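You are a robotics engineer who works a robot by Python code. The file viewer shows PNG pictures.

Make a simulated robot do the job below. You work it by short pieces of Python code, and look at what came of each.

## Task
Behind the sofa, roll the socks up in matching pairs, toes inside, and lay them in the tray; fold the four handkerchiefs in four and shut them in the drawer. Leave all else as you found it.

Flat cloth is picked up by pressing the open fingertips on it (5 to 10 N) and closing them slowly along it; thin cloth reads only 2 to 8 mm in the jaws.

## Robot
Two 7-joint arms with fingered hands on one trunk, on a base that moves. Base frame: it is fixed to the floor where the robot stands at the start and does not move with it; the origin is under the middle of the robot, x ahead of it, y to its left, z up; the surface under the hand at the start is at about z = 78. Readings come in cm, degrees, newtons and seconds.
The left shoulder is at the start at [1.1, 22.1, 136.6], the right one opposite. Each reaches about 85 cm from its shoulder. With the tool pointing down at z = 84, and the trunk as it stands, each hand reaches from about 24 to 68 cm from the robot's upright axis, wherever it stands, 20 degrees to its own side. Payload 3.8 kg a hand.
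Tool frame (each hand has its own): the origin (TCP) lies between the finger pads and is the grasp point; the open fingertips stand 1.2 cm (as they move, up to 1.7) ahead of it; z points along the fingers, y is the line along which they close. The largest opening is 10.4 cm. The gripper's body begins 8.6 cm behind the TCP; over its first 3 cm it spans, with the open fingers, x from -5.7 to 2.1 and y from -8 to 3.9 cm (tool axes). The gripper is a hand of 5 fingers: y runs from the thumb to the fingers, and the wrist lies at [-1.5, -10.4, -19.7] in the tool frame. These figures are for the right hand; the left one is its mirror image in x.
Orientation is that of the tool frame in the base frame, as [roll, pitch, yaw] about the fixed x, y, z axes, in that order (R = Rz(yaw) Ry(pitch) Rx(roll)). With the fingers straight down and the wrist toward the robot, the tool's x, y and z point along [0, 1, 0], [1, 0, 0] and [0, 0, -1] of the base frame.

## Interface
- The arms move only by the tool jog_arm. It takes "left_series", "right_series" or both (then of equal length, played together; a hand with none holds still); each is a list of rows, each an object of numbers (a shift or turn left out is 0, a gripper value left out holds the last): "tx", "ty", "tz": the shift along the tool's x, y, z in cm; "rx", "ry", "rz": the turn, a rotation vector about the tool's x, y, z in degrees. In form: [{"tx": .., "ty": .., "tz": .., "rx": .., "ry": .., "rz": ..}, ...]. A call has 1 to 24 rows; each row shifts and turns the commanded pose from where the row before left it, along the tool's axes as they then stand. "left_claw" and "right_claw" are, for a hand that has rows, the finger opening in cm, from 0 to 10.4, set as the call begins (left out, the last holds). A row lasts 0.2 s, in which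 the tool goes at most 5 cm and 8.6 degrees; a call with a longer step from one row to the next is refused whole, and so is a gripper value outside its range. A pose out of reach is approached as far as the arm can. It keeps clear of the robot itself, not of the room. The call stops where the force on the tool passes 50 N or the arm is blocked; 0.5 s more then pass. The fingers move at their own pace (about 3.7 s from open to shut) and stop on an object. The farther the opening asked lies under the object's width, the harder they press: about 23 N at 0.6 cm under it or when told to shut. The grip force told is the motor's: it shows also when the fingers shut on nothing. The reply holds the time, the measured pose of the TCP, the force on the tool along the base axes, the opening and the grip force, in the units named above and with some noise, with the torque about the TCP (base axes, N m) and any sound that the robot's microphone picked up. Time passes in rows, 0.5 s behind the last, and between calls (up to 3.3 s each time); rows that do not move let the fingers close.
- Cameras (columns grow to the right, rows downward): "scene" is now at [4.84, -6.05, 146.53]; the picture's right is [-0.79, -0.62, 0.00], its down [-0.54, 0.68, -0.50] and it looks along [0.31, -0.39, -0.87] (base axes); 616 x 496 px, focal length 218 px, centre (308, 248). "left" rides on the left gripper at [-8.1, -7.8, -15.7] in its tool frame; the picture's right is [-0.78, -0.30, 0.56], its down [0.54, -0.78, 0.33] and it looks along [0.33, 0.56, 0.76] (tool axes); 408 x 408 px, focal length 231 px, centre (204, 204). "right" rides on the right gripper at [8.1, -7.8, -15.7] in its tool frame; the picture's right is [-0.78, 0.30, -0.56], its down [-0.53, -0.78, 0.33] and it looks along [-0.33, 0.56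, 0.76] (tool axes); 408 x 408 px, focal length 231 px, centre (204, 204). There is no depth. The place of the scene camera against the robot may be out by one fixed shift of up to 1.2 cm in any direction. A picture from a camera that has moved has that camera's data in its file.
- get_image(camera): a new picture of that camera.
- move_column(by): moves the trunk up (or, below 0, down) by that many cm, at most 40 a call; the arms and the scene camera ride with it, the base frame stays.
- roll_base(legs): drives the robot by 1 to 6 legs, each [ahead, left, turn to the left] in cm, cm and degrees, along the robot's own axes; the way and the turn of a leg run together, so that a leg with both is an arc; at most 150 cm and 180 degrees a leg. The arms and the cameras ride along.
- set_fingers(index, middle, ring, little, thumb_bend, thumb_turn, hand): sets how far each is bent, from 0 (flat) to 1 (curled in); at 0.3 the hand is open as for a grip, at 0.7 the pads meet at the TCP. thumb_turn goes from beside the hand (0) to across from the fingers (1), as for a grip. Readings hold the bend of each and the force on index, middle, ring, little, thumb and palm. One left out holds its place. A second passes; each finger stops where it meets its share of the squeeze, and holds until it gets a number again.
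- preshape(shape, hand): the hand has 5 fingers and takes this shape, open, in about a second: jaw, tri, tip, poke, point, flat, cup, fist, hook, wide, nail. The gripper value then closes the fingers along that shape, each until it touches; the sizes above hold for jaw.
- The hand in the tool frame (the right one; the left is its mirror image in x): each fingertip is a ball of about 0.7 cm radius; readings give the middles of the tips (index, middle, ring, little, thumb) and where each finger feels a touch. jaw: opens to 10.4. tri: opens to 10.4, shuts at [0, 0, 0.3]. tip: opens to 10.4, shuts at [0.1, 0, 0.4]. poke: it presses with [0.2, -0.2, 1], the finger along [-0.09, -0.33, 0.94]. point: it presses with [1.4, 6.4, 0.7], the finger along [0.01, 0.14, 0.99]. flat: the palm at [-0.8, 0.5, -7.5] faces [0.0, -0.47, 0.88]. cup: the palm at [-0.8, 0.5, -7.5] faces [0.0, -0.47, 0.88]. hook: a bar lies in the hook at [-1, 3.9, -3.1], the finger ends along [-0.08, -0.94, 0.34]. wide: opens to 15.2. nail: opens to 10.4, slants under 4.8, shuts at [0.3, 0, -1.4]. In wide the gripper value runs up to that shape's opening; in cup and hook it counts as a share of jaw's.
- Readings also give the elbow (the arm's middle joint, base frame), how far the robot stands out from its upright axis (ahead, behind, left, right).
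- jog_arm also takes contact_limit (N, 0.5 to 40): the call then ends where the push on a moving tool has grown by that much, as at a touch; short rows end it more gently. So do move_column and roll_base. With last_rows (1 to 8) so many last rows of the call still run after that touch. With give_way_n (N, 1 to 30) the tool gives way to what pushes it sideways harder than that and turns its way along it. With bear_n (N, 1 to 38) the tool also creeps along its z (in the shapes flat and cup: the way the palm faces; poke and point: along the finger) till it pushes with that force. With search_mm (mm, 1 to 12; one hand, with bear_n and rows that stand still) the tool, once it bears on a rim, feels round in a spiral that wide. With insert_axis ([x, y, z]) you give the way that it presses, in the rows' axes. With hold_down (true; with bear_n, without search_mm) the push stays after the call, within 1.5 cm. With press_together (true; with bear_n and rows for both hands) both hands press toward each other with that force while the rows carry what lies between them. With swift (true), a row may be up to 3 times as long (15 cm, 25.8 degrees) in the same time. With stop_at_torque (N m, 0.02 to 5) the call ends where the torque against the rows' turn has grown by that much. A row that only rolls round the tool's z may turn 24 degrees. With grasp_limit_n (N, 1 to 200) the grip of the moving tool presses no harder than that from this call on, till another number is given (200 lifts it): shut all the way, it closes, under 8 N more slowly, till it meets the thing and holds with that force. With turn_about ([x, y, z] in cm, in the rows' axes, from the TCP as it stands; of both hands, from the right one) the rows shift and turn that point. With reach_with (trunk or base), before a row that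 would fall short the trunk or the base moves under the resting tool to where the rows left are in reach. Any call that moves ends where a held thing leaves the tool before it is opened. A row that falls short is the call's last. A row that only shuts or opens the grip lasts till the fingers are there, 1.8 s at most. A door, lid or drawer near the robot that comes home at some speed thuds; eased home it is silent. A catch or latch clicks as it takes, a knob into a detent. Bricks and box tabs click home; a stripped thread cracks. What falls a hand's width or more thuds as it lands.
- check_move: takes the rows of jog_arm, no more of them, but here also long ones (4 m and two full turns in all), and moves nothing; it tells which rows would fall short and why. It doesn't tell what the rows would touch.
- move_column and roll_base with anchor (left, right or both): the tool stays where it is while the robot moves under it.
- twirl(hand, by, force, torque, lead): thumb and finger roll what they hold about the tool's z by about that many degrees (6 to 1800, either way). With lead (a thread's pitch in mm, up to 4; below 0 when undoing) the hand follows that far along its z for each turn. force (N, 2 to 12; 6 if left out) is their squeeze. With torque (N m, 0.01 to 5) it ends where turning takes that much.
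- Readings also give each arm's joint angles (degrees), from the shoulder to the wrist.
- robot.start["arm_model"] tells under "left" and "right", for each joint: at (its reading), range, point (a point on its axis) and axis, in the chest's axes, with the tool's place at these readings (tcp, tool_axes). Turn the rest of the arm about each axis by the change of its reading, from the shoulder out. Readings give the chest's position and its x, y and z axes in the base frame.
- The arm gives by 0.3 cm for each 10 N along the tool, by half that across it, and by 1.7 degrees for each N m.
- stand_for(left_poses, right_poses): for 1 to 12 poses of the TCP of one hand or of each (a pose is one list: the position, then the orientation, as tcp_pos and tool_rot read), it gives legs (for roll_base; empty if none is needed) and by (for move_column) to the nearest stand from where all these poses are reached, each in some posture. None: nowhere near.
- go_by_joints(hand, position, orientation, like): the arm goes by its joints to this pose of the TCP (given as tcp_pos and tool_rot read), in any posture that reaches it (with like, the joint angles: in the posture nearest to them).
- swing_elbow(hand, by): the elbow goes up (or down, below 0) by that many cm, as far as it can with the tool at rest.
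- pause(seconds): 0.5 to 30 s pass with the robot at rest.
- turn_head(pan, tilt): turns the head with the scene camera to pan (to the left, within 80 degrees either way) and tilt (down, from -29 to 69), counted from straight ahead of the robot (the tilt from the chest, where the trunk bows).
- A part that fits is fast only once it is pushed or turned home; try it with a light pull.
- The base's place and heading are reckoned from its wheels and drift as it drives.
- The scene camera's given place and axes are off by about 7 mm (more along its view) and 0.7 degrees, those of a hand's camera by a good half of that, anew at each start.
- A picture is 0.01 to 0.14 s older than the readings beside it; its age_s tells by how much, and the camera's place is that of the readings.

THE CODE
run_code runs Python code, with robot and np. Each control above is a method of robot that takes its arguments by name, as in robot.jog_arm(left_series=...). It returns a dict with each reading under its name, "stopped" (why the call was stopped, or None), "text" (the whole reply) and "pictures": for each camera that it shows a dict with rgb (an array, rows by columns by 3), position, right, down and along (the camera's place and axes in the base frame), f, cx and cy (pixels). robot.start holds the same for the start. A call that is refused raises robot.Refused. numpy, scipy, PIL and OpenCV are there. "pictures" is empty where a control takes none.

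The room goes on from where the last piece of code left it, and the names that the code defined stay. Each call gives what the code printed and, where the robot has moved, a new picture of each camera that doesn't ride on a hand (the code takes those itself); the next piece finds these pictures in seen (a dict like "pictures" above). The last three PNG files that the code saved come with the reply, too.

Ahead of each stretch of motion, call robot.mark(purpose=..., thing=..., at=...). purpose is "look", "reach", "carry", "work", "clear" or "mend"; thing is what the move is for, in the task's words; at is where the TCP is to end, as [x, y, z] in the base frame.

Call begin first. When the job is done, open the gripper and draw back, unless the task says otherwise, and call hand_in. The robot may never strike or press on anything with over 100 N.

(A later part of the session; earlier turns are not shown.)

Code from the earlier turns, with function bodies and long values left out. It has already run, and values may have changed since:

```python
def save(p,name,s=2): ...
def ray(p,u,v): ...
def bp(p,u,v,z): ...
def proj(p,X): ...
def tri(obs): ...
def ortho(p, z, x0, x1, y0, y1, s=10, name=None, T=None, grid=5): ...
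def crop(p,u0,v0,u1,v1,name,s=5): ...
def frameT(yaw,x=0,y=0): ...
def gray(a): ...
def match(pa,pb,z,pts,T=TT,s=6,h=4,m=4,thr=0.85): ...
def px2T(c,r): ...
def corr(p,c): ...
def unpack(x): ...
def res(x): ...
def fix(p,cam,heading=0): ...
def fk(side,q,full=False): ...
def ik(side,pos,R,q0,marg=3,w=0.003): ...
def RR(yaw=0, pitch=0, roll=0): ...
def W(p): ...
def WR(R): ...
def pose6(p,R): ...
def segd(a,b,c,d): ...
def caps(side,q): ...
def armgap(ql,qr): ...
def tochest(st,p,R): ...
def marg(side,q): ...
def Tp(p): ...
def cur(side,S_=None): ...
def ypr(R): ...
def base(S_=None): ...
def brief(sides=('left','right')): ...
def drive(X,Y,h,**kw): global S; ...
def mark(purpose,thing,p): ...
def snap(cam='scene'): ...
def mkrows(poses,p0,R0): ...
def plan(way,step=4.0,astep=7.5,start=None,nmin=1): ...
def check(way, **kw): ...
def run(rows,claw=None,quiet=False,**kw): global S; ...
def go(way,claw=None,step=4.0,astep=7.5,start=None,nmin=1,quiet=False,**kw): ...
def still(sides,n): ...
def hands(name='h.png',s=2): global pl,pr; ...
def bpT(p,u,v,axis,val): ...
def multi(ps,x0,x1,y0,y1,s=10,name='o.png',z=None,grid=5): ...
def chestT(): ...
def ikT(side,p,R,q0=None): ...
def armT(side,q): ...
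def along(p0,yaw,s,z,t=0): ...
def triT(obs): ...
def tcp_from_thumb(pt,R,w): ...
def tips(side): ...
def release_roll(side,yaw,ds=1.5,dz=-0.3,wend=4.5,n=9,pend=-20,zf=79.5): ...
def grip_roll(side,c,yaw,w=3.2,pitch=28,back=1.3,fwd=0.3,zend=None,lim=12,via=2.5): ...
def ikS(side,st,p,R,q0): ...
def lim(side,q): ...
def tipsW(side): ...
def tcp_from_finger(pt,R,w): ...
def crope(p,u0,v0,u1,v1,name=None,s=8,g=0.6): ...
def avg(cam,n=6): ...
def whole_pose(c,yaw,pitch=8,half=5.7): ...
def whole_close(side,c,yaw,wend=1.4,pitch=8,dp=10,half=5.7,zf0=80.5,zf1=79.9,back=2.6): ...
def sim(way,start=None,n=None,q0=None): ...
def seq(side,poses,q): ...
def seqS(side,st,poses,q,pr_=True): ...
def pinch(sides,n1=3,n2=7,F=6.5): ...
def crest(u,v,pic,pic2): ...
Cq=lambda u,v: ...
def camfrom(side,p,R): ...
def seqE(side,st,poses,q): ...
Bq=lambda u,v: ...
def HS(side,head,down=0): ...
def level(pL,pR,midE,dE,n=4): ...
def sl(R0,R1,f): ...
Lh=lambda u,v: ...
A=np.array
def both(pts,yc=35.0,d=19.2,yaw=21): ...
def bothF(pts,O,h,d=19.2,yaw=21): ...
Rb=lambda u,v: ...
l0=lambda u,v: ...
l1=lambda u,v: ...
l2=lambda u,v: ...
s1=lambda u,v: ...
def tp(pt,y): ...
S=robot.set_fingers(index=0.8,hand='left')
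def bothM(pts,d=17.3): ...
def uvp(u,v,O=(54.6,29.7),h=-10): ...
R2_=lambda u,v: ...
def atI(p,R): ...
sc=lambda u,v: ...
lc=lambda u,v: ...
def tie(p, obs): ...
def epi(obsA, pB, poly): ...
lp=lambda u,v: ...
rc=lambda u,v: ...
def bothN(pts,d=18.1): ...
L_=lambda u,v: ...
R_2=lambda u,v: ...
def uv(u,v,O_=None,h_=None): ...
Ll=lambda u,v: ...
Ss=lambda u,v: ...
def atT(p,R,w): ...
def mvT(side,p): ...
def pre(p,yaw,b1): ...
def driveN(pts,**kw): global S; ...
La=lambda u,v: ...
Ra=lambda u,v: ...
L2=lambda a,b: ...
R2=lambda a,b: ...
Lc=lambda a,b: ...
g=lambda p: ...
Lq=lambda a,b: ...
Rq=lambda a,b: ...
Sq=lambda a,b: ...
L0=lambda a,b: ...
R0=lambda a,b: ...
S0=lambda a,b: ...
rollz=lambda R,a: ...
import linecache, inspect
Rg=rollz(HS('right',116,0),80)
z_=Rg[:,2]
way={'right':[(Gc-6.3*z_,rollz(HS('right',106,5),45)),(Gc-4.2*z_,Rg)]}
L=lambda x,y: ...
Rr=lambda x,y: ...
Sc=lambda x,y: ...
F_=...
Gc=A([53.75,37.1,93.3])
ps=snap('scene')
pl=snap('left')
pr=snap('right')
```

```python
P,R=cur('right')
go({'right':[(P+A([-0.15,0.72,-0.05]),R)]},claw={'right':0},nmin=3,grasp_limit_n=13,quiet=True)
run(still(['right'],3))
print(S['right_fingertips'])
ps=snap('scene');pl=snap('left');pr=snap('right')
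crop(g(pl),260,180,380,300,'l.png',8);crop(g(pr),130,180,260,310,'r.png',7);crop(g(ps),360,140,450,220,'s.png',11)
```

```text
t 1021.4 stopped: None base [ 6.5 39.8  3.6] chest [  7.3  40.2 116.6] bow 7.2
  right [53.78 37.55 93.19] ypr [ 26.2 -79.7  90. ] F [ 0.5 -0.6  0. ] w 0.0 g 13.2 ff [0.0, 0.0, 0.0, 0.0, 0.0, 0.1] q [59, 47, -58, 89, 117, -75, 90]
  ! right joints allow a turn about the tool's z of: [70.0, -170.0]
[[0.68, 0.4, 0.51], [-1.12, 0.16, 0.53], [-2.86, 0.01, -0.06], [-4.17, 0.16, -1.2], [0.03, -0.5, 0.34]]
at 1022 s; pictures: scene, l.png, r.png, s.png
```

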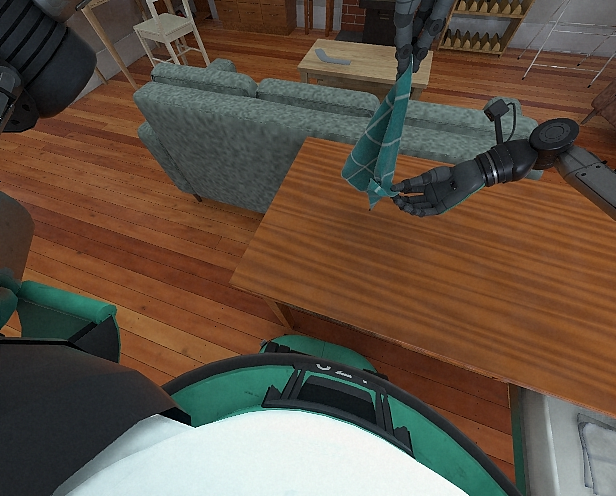

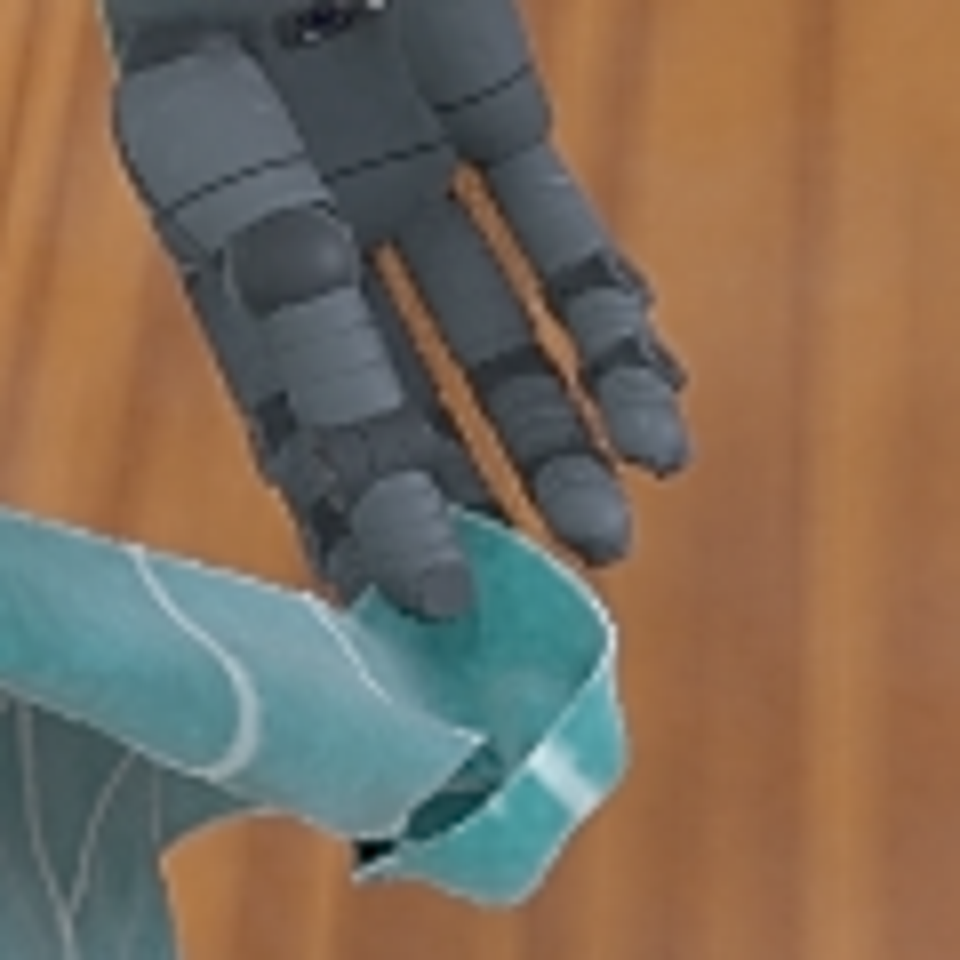

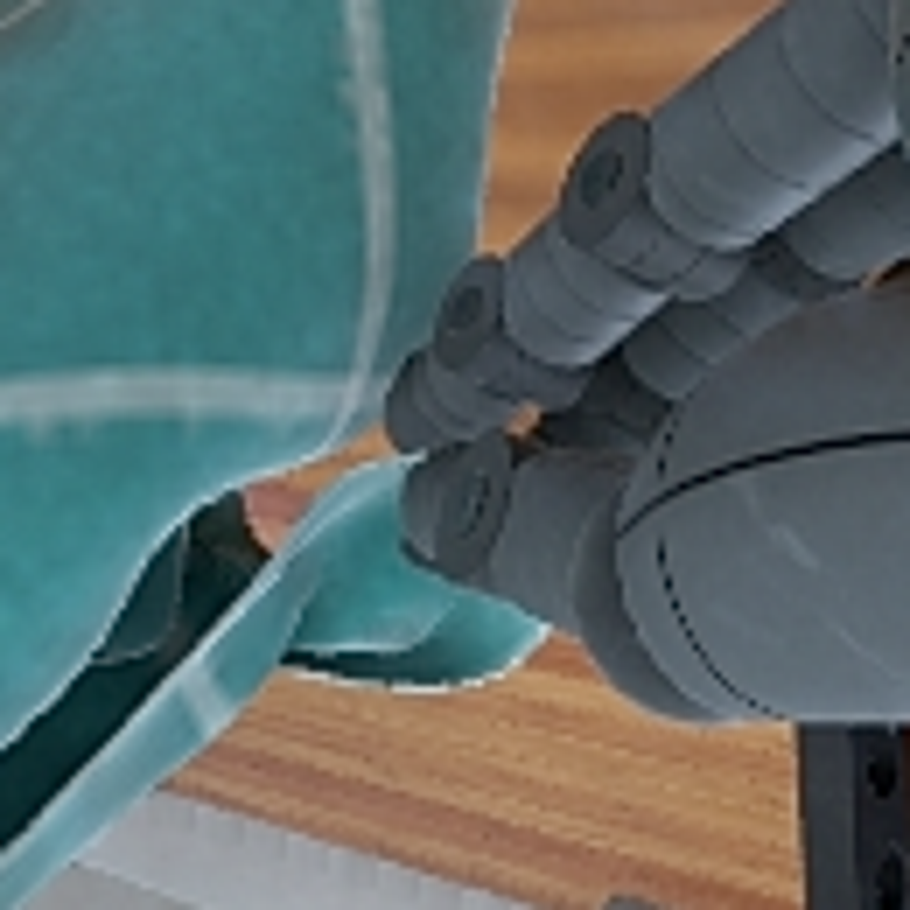

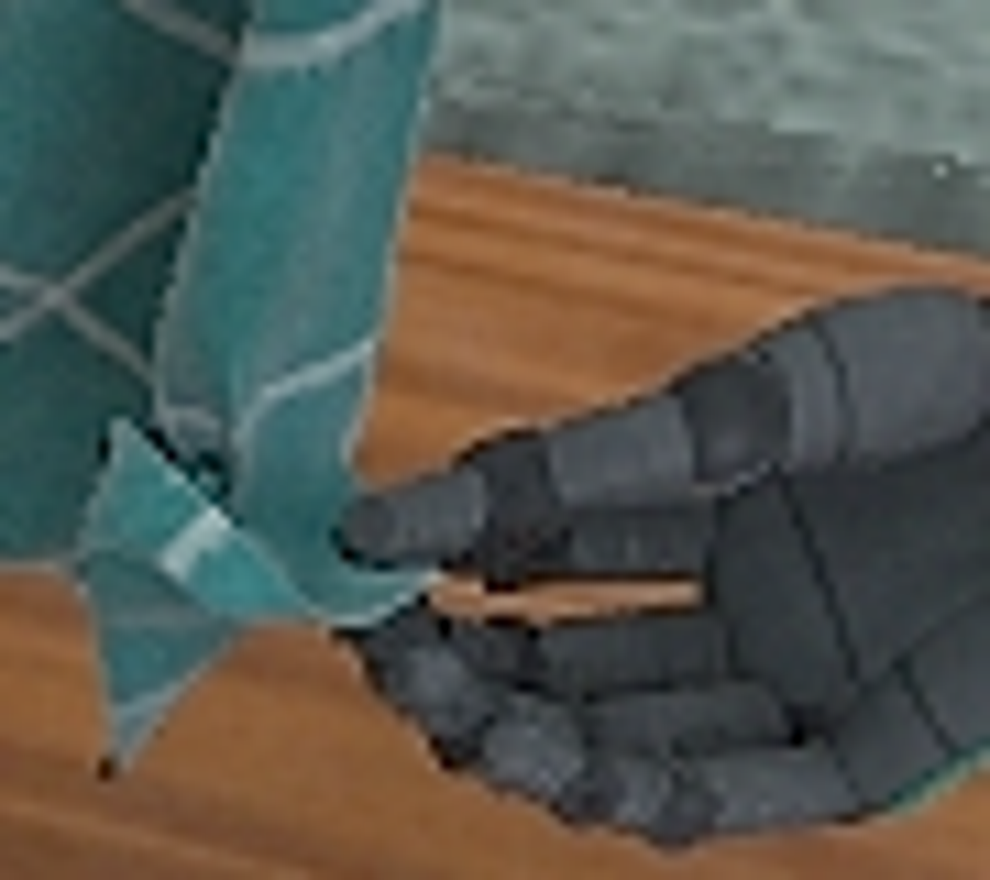

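```python
pL,RL=cur('left');pR,R0=cur('right')
lv=level(pL,pR,[60,41,105.5],19.7,4)
RLe=RR(-18,8,-22);RRe=RR(20,8,26)
wl={'left':[(a,sl(RL,RLe,(i+1)/4)) for i,(a,b) in enumerate(lv)],'right':[(b,sl(R0,RRe,(i+1)/4)) for i,(a,b) in enumerate(lv)]}
mark('work','teal handkerchief',lv[-1][1])
go(wl,step=2.2,astep=6.5)
print(S['right_fingertips'],S['left_fingertips'][4])
ps=snap('scene');pl=snap('left');pr=snap('right')
hands('h.png');crop(g(ps),300,50,520,270,'s.png',5)
```

```text
t 1025.2 stopped: None base [ 6.5 39.8  3.6] chest [  7.3  40.2 116.6] bow 7.2
  left [ 60.03  50.89 105.53] ypr [-18.4   8.1 -21.9] F [-0.6 -0.3  0. ] w 0.0 g 12.7 ff [0.0, 0.1, 0.0, 0.0, 0.1, 0.1] q [92, 54, -75, 108, 83, -52, 39]
  right [ 59.99  31.05 105.47] ypr [19.9  7.9 26.2] F [-0.1 -0.3 -0.1] w 0.0 g 13.4 ff [0.1, 0.1, 0.2, 0.1, 0.1, 0.1] q [70, 61, -50, 114, 80, -58, 39]
  ! left joints allow a turn about the tool's z of: [130.0, -170.0]
  ! right joints allow a turn about the tool's z of: [170.0, -180.0]
[[0.75, 0.26, 0.36], [-1.12, 0.16, 0.53], [-2.86, 0.01, -0.06], [-4.17, 0.16, -1.2], [-0.05, -0.53, 0.34]] [0.22, -0.66, 0.42]
at 1027 s; pictures: scene, h.png, s.png
```

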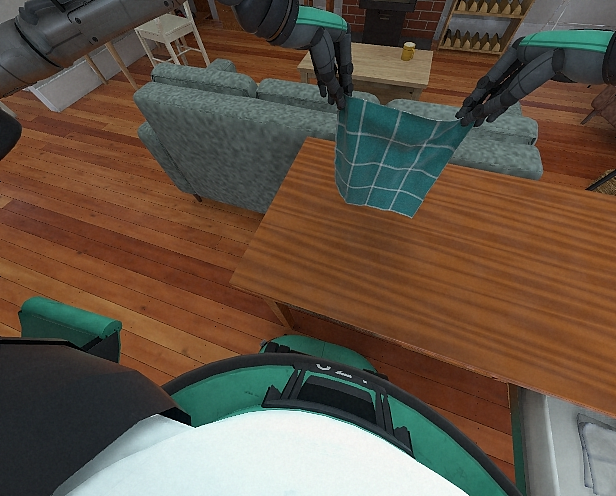

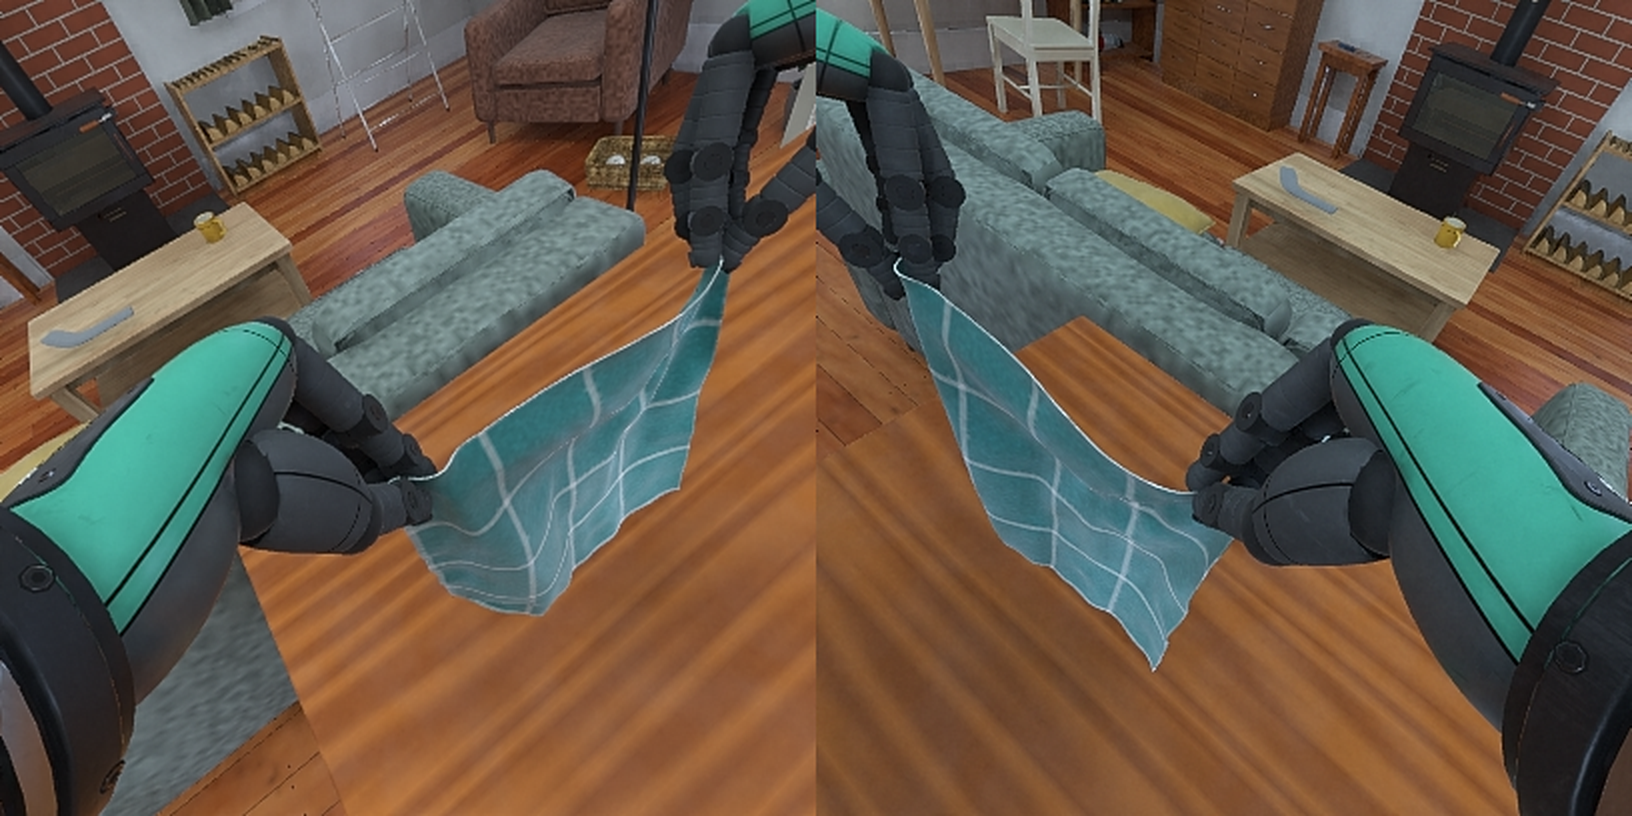

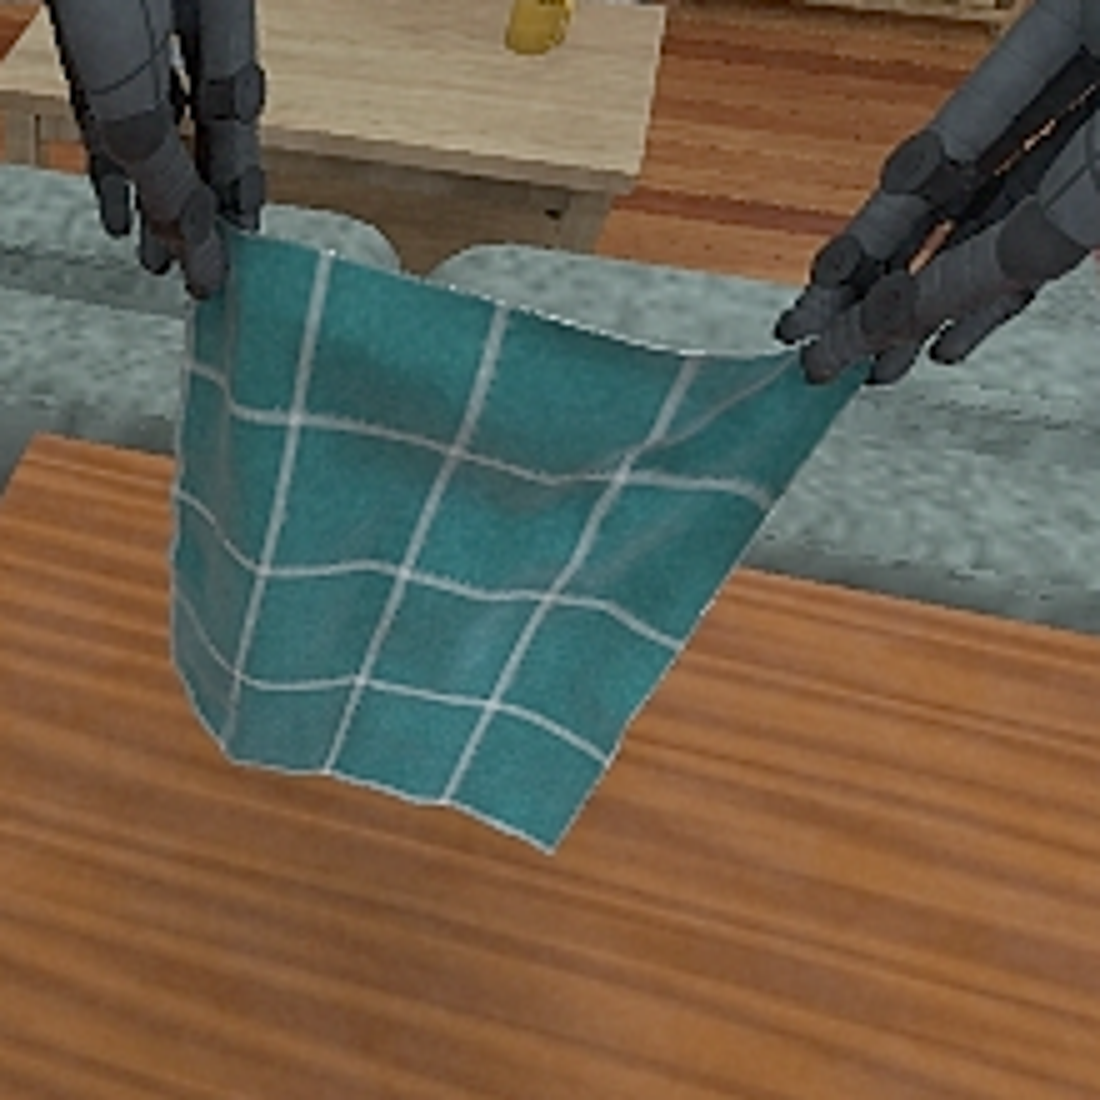

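```python
Sc=lambda x,y:(ps,300+x/5,50+y/5);L=lambda x,y:(pl,x/2,y/2);Rr=lambda x,y:(pr,(x-816)/2,y/2)
F_={'BR':[Sc(552,852),L(680,490),Rr(1155,670)],'b18':[Sc(447,801),L(620,527),Rr(1110,612)],'b12':[Sc(328,771),L(572,570),Rr(1056,565)],'b6':[Sc(228,755),L(535,613),Rr(1005,545)],
'c18_6':[Sc(237,678),L(528,575)],'l18':[Sc(175,592),L(445,585)],'l12':[Sc(175,490),L(432,563)]}
for k,v in F_.items(): print(k,triT(v))
crop(g(pl),190,230,310,320,'l.png',9);crop(g(pr),40,150,160,300,'r.png',7)
ks=sorted([k for k in linecache.cache if k.startswith('code')],key=lambda k:int(k[4:]) if k[4:].isdigit() else 0)
hits=[k for k in ks if 'bothN(' in ''.join(linecache.cache[k][2]) and int(k[4:])<409]
print(hits)
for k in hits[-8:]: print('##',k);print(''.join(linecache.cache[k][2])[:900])
```

```text
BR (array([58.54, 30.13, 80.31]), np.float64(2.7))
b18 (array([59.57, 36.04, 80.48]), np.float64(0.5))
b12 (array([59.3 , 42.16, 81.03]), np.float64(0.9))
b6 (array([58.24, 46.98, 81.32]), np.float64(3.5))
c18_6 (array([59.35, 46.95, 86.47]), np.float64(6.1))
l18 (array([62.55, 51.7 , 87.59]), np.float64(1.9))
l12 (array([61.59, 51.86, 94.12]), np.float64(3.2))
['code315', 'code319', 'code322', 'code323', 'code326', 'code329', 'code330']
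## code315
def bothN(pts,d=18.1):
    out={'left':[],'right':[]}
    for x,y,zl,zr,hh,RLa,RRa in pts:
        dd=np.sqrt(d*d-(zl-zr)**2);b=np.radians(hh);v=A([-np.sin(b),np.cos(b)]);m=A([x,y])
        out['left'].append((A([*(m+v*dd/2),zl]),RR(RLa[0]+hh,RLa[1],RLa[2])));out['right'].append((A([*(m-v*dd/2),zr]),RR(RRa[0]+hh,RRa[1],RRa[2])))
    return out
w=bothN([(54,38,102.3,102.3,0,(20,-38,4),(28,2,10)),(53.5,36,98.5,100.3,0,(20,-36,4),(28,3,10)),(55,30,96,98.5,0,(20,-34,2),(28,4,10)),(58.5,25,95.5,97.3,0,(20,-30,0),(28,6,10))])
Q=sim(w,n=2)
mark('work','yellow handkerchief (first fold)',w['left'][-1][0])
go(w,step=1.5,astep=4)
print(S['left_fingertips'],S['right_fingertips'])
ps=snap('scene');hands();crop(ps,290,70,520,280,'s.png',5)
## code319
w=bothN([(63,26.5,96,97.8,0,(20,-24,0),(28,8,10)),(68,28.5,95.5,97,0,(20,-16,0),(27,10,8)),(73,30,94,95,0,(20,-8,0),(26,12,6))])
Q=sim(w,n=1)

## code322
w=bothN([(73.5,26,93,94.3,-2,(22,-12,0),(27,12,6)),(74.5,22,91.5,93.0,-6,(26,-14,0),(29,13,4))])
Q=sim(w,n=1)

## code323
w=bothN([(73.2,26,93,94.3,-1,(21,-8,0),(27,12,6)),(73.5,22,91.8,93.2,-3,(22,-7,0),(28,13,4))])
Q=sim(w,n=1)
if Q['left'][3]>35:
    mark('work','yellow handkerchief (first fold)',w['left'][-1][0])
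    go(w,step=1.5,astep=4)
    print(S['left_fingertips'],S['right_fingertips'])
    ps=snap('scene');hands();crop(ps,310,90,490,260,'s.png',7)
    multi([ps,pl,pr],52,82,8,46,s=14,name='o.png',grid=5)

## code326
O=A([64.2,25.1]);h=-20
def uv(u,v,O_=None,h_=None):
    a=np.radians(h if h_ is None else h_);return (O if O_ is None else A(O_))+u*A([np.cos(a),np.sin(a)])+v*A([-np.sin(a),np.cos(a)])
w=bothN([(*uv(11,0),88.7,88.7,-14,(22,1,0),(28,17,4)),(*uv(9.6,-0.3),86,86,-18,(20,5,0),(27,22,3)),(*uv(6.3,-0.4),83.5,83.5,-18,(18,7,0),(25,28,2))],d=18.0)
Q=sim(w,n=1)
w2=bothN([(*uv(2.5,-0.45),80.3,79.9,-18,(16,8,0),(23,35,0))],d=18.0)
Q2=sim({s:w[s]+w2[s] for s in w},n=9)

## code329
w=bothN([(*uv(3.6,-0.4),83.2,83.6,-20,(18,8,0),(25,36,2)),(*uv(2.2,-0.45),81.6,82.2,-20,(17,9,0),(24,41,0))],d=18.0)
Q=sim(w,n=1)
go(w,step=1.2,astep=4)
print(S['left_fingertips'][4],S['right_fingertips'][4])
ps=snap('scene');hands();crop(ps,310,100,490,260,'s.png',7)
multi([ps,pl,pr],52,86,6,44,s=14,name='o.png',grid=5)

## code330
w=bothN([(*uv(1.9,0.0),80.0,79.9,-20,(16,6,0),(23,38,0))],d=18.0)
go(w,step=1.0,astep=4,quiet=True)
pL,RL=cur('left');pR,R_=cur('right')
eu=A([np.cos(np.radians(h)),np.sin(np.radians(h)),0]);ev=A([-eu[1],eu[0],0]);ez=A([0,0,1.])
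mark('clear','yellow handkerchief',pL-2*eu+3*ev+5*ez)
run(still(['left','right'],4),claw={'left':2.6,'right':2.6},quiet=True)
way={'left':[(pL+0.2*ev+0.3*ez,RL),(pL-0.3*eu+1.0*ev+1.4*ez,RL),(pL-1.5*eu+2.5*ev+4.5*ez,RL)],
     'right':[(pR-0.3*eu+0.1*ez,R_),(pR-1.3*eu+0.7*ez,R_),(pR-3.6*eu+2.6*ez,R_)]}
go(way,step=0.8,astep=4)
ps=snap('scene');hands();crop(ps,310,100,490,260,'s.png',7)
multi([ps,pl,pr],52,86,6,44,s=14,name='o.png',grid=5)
at 1027 s; pictures: l.png, r.png
```

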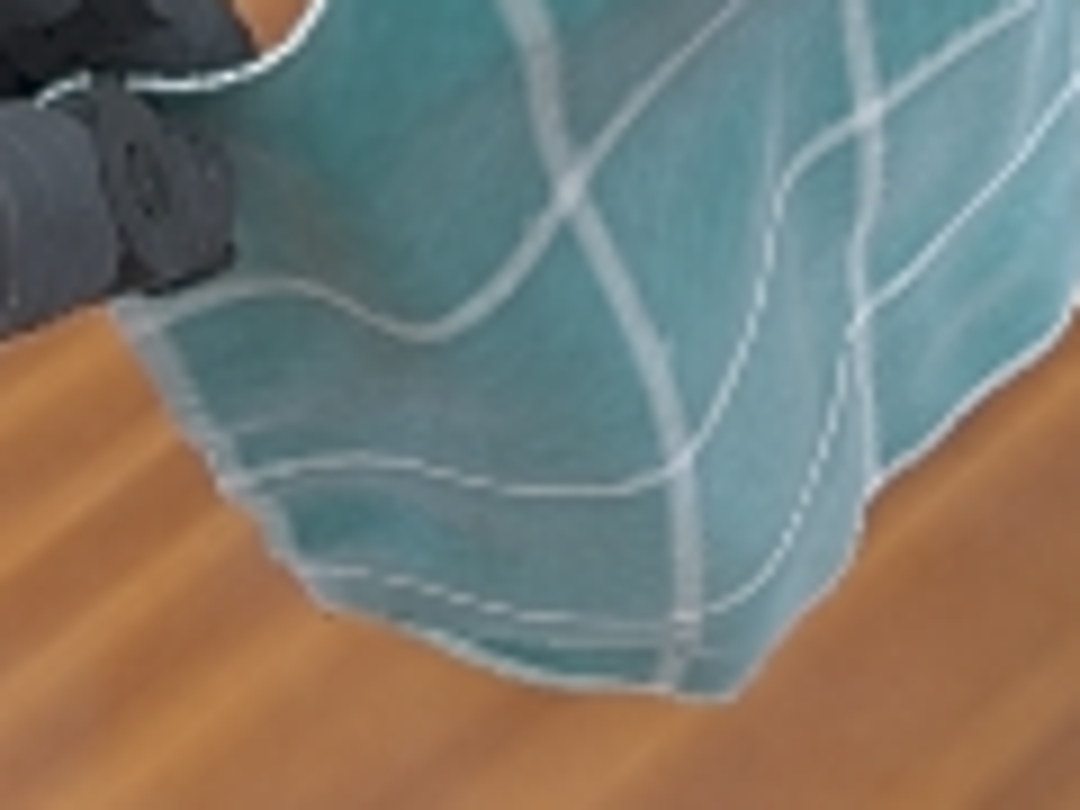

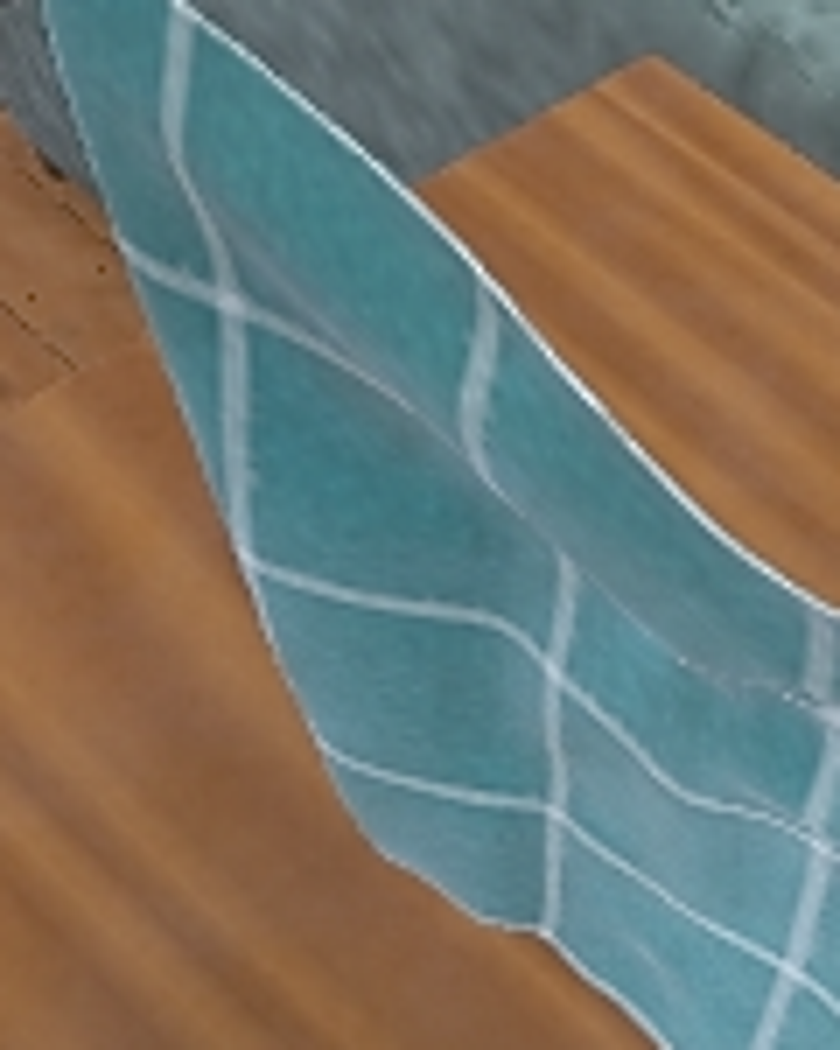

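```python
w=bothN([(55,41.5,105,105.3,0,(-17,3,-22),(19,3,26)),(52.3,42,103.5,104,0,(-16,0,-22),(18,0,26)),(54.5,40.8,101.6,102.3,0,(-16,2,-22),(18,2,26)),(58,39,100,100.6,0,(-16,5,-21),(18,5,25)),(62,37.2,98.2,98.6,0,(-16,8,-20),(18,8,24)),(66.5,36.3,95.2,95.4,0,(-16,12,-19),(18,12,23))],d=20.2)
Q=sim(w,n=2)
```

```text
0 l [ 56.  51. 105.] e0.0 29j4 [ 93  58 -75 115  83 -56  44] r [ 56.  31. 105.] e0.0 24j4 [ 70  64 -50 120  81 -61  45] gap 16.1
 2 l [ 54.  51. 102.] e0.0 25j4 [ 90  60 -77 119  79 -55  49] r [ 54.  31. 102.] e0.0 20j4 [ 67  68 -51 124  79 -59  48] gap 16.2
 4 l [60. 48. 99.] e0.0 35j4 [ 88  49 -80 109  69 -49  50] r [60. 28. 99.] e0.0 30j4 [ 64  66 -53 114  78 -51  36] gap 16.2
 6 l [66. 46. 95.] e0.0 48j4 [ 84  41 -82  96  62 -41  47] r [66. 26. 95.] e0.0 43j4 [ 61  61 -55 101  77 -42  25] gap 16.2
 6 l [66. 46. 95.] e0.0 48j4 [ 84  41 -82  96  62 -41  47] r [66. 26. 95.] e0.0 43j4 [ 61  61 -55 101  77 -42  25] gap 16.2
at 1027 s; pictures: none, as the robot has not moved
```

```python
mark('work','teal handkerchief (first fold)',w['left'][-1][0])
go(w,step=1.3,astep=4)
print(S['left_fingertips'][4],S['right_fingertips'][4])
ps=snap('scene');hands();crop(g(ps),300,80,480,260,'s.png',6)
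multi([ps,pl,pr],46,76,18,56,s=14,name='o.png',grid=5)
```

```text
t 1031.5 stopped: None base [ 6.5 39.8  3.6] chest [  7.3  40.2 116.6] bow 7.2
  left [66.51 46.45 95.2 ] ypr [-16.   11.8 -18.9] F [-0.5 -0.4  0. ] w 0.0 g 12.8 ff [0.1, 0.0, 0.1, 0.0, 0.1, 0.1] q [84, 41, -82, 96, 62, -41, 47]
  right [66.55 26.21 95.34] ypr [18.2 12.  22.9] F [ 0.2 -0.2 -0.2] w 0.0 g 12.8 ff [0.0, 0.0, 0.0, 0.0, 0.1, 0.0] q [61, 60, -55, 101, 77, -43, 24]
  ! left joints allow a turn about the tool's z of: [100.0, -140.0]
  ! right joints allow a turn about the tool's z of: [180.0, -120.0]
[0.22, -0.66, 0.42] [-0.05, -0.53, 0.34]
at 1032 s; pictures: scene, h.png, s.png, o.png
```

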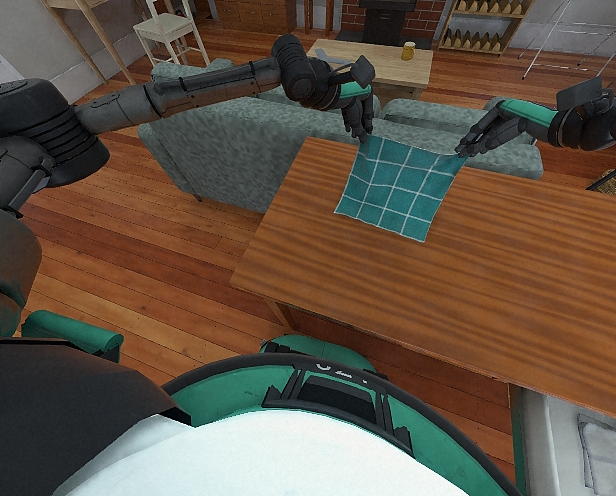

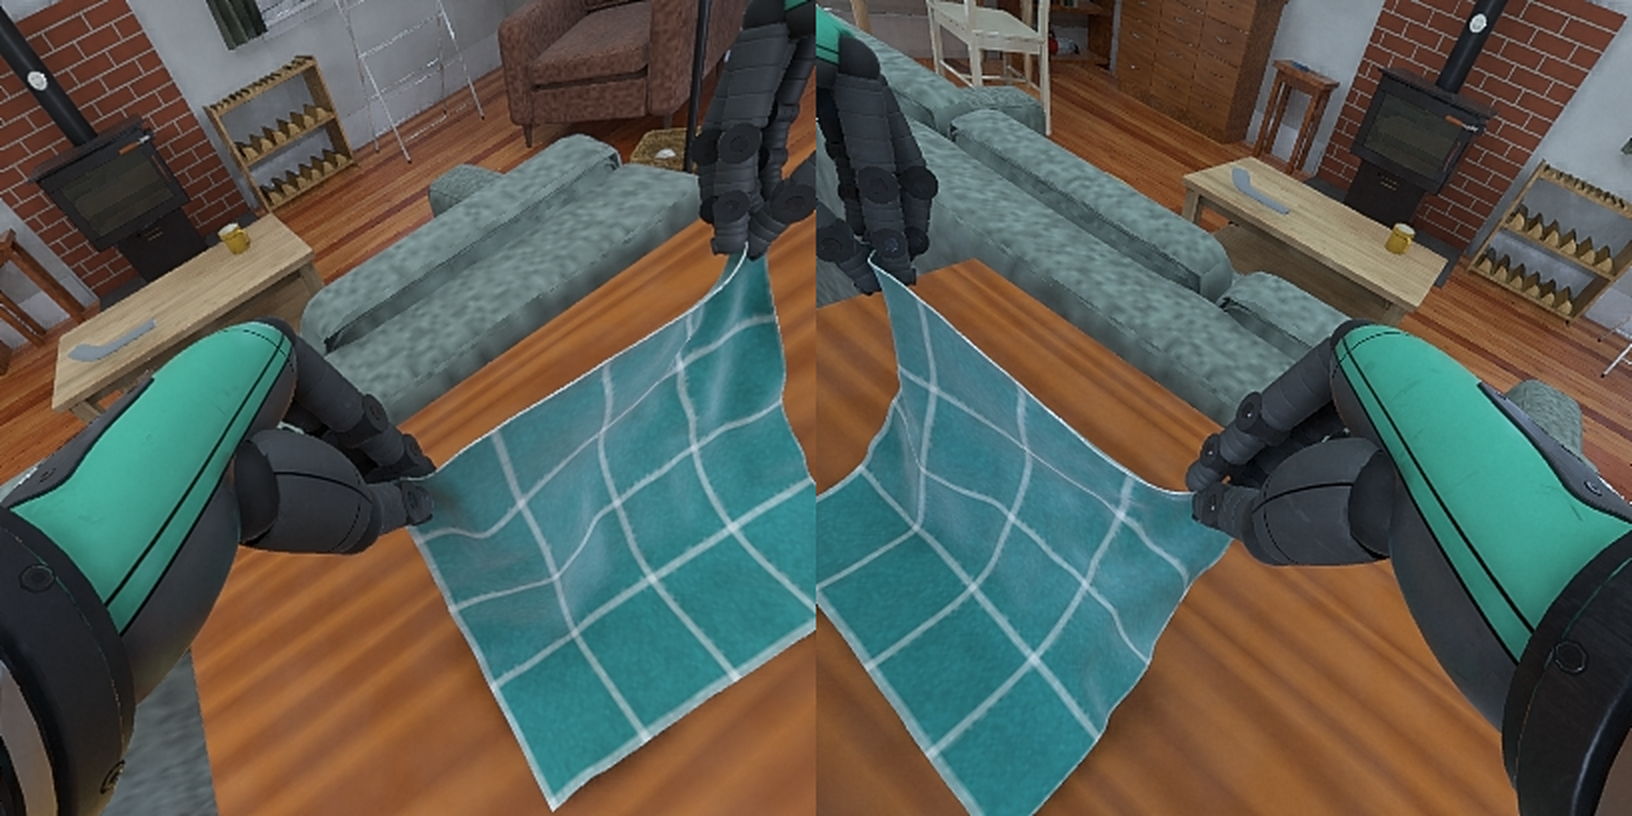

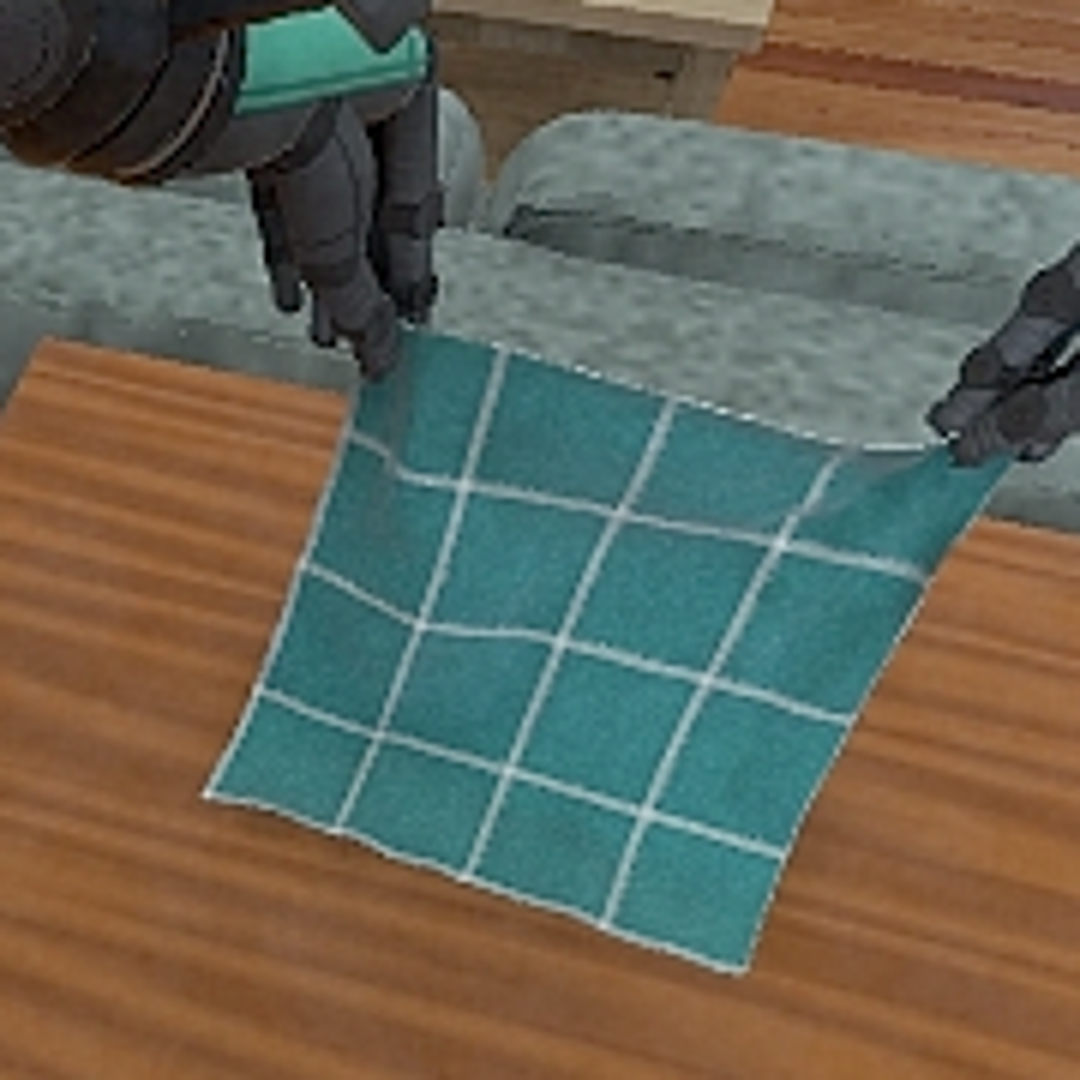

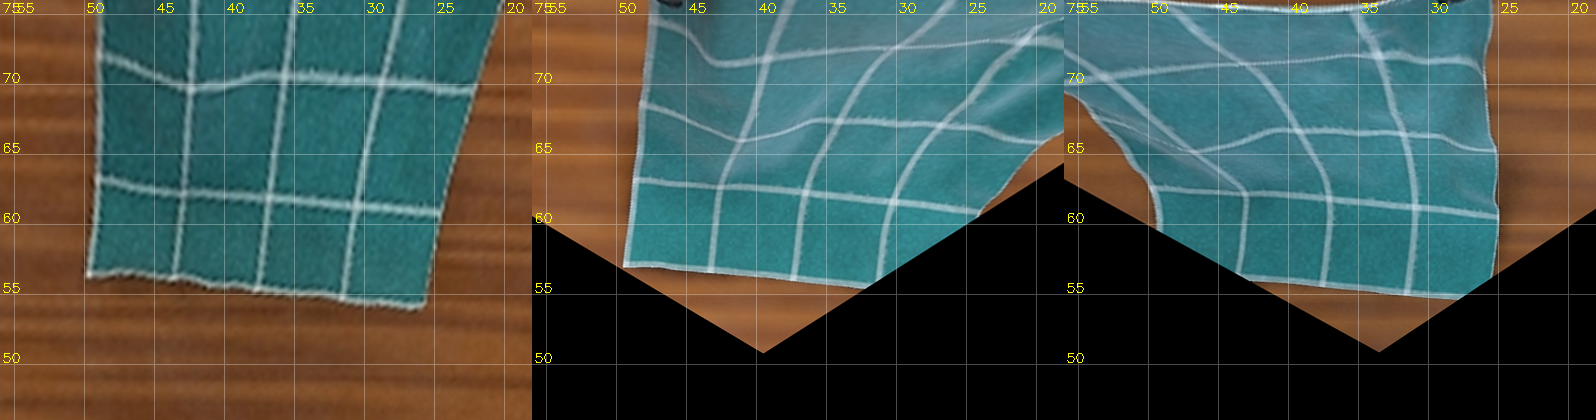

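```python
Sc=lambda x,y:(ps,300+x/6,80+y/6);L=lambda x,y:(pl,x/2,y/2);Rr=lambda x,y:(pr,(x-816)/2,y/2)
F_={'t6':[Sc(503,348),L(497,432),Rr(920,300)],'t12':[Sc(672,398),L(605,365),Rr(1023,392)],'t18':[Sc(838,445),L(690,312),Rr(1130,474)],'BL':[Sc(207,796),L(554,808)],'b6':[Sc(340,830),L(645,739),Rr(818,603)],'b12':[Sc(468,878),L(736,680),Rr(866,667)],'b18':[Sc(605,926),Rr(928,755)],'m12':[Sc(510,770),L(650,579),Rr(974,587)]}
for k,v in F_.items(): print(k,triT(v))
O=A([55.65,37.4]);h=-5.5
w=bothN([(*uv(12.6,0),91.5,91.5,-4,(-15,14,-19),(18,14,22)),(*uv(12.2,0),88.6,88.6,-5.5,(-14,17,-18),(17,17,22)),(*uv(9.8,0),86.3,86.3,-5.5,(-13,22,-18),(15,22,21)),(*uv(6.5,0),84.4,84.4,-5.5,(-11,28,-17),(13,28,21)),(*uv(3.6,0),83.2,83.2,-5.5,(-9,34,-17),(11,34,20))],d=20.2)
w2=bothN([(*uv(2.1,0),81.9,81.9,-5.5,(-8,38,-17),(10,38,20)),(*uv(1.6,0),80.8,80.8,-5.5,(-8,38,-17),(10,38,20))],d=19.8)
Q=sim({s:w[s]+w2[s] for s in w},n=2)
```

```text
t6 (array([65.43, 42.38, 95.77]), np.float64(2.8))
t12 (array([65.78, 36.17, 94.6 ]), np.float64(2.7))
t18 (array([66.33, 30.16, 93.48]), np.float64(1.8))
BL (array([57.06, 49.61, 76.96]), np.float64(1.2))
b6 (array([56.44, 43.28, 77.41]), np.float64(4.1))
b12 (array([55.75, 37.55, 77.76]), np.float64(3.1))
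b18 (array([54.93, 31.57, 77.72]), np.float64(1.1))
m12 (array([61.97, 36.82, 78.17]), np.float64(2.4))
 0 l [69. 46. 92.] e0.0 56j4 [ 82  38 -83  88  66 -34  38] r [67. 26. 92.] e0.0 44j4 [ 58  59 -56 100  68 -38  30] gap 16.2
 2 l [66. 47. 86.] e0.0 50j4 [ 65  41 -76  94  39 -26  49] r [64. 26. 86.] e0.0 35j4 [ 35  59 -45 109  32 -28  54] gap 16.3
 4 l [60. 47. 83.] e0.0 36j4 [ 31  42 -53 108  -1 -24  63] r [58. 27. 83.] e0.0 25j4 [ -2  46 -20 119  -4 -23  62] gap 15.6
 5 l [58. 47. 81.] e0.0 36j4 [ 17  37 -43 108 -15 -18  63] r [56. 27. 81.] e0.0 26j4 [-11  35 -15 118 -15 -15  59] gap 14.8
at 1032 s; pictures: none, as the robot has not moved
```

```python
w=bothN([(*uv(12.6,0.1),91.5,91.5,-4,(-15,14,-19),(18,14,23)),(*uv(12.2,0.15),88.6,88.7,-6,(-14,17,-18),(17,17,23)),(*uv(9.8,0.15),86.3,86.4,-6.5,(-13,22,-18),(15,22,23)),(*uv(6.5,0.15),84.4,84.5,-7,(-11,28,-17),(13,28,23)),(*uv(3.6,0.15),83.0,83.1,-7,(-9,34,-17),(11,34,23))],d=20.2)
mark('work','teal handkerchief (first fold)',w['left'][-1][0])
go(w,step=1.3,astep=4)
print(S['left_fingertips'][4],S['right_fingertips'][4])
ps=snap('scene');hands();crop(g(ps),310,120,470,270,'s.png',7)
multi([ps,pl,pr],46,76,18,56,s=14,name='o.png',grid=5)
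```

```text
t 1035.1 stopped: None base [ 6.5 39.8  3.6] chest [  7.4  40.2 116.5] bow 7.3
  left [60.62 47.13 83.01] ypr [-16.   34.2 -16.9] F [-0.6 -0.7 -0.1] w 0.0 g 12.9 ff [0.1, 0.1, 0.1, 0.0, 0.0, 0.0] q [34, 43, -55, 106, -2, -21, 66]
  right [58.03 27.2  83.17] ypr [ 4.1 34.  22.9] F [ 0.4 -0.1  0. ] w 0.0 g 13.0 ff [0.1, 0.0, 0.0, 0.0, 0.0, 0.0] q [1, 51, -25, 119, -16, -22, 80]
  ! left joints allow a turn about the tool's z of: [300.0, -130.0]
  ! right joints allow a turn about the tool's z of: [130.0, -290.0]
[0.22, -0.66, 0.42] [-0.05, -0.53, 0.34]
at 1035 s; pictures: scene, h.png, s.png, o.png
```

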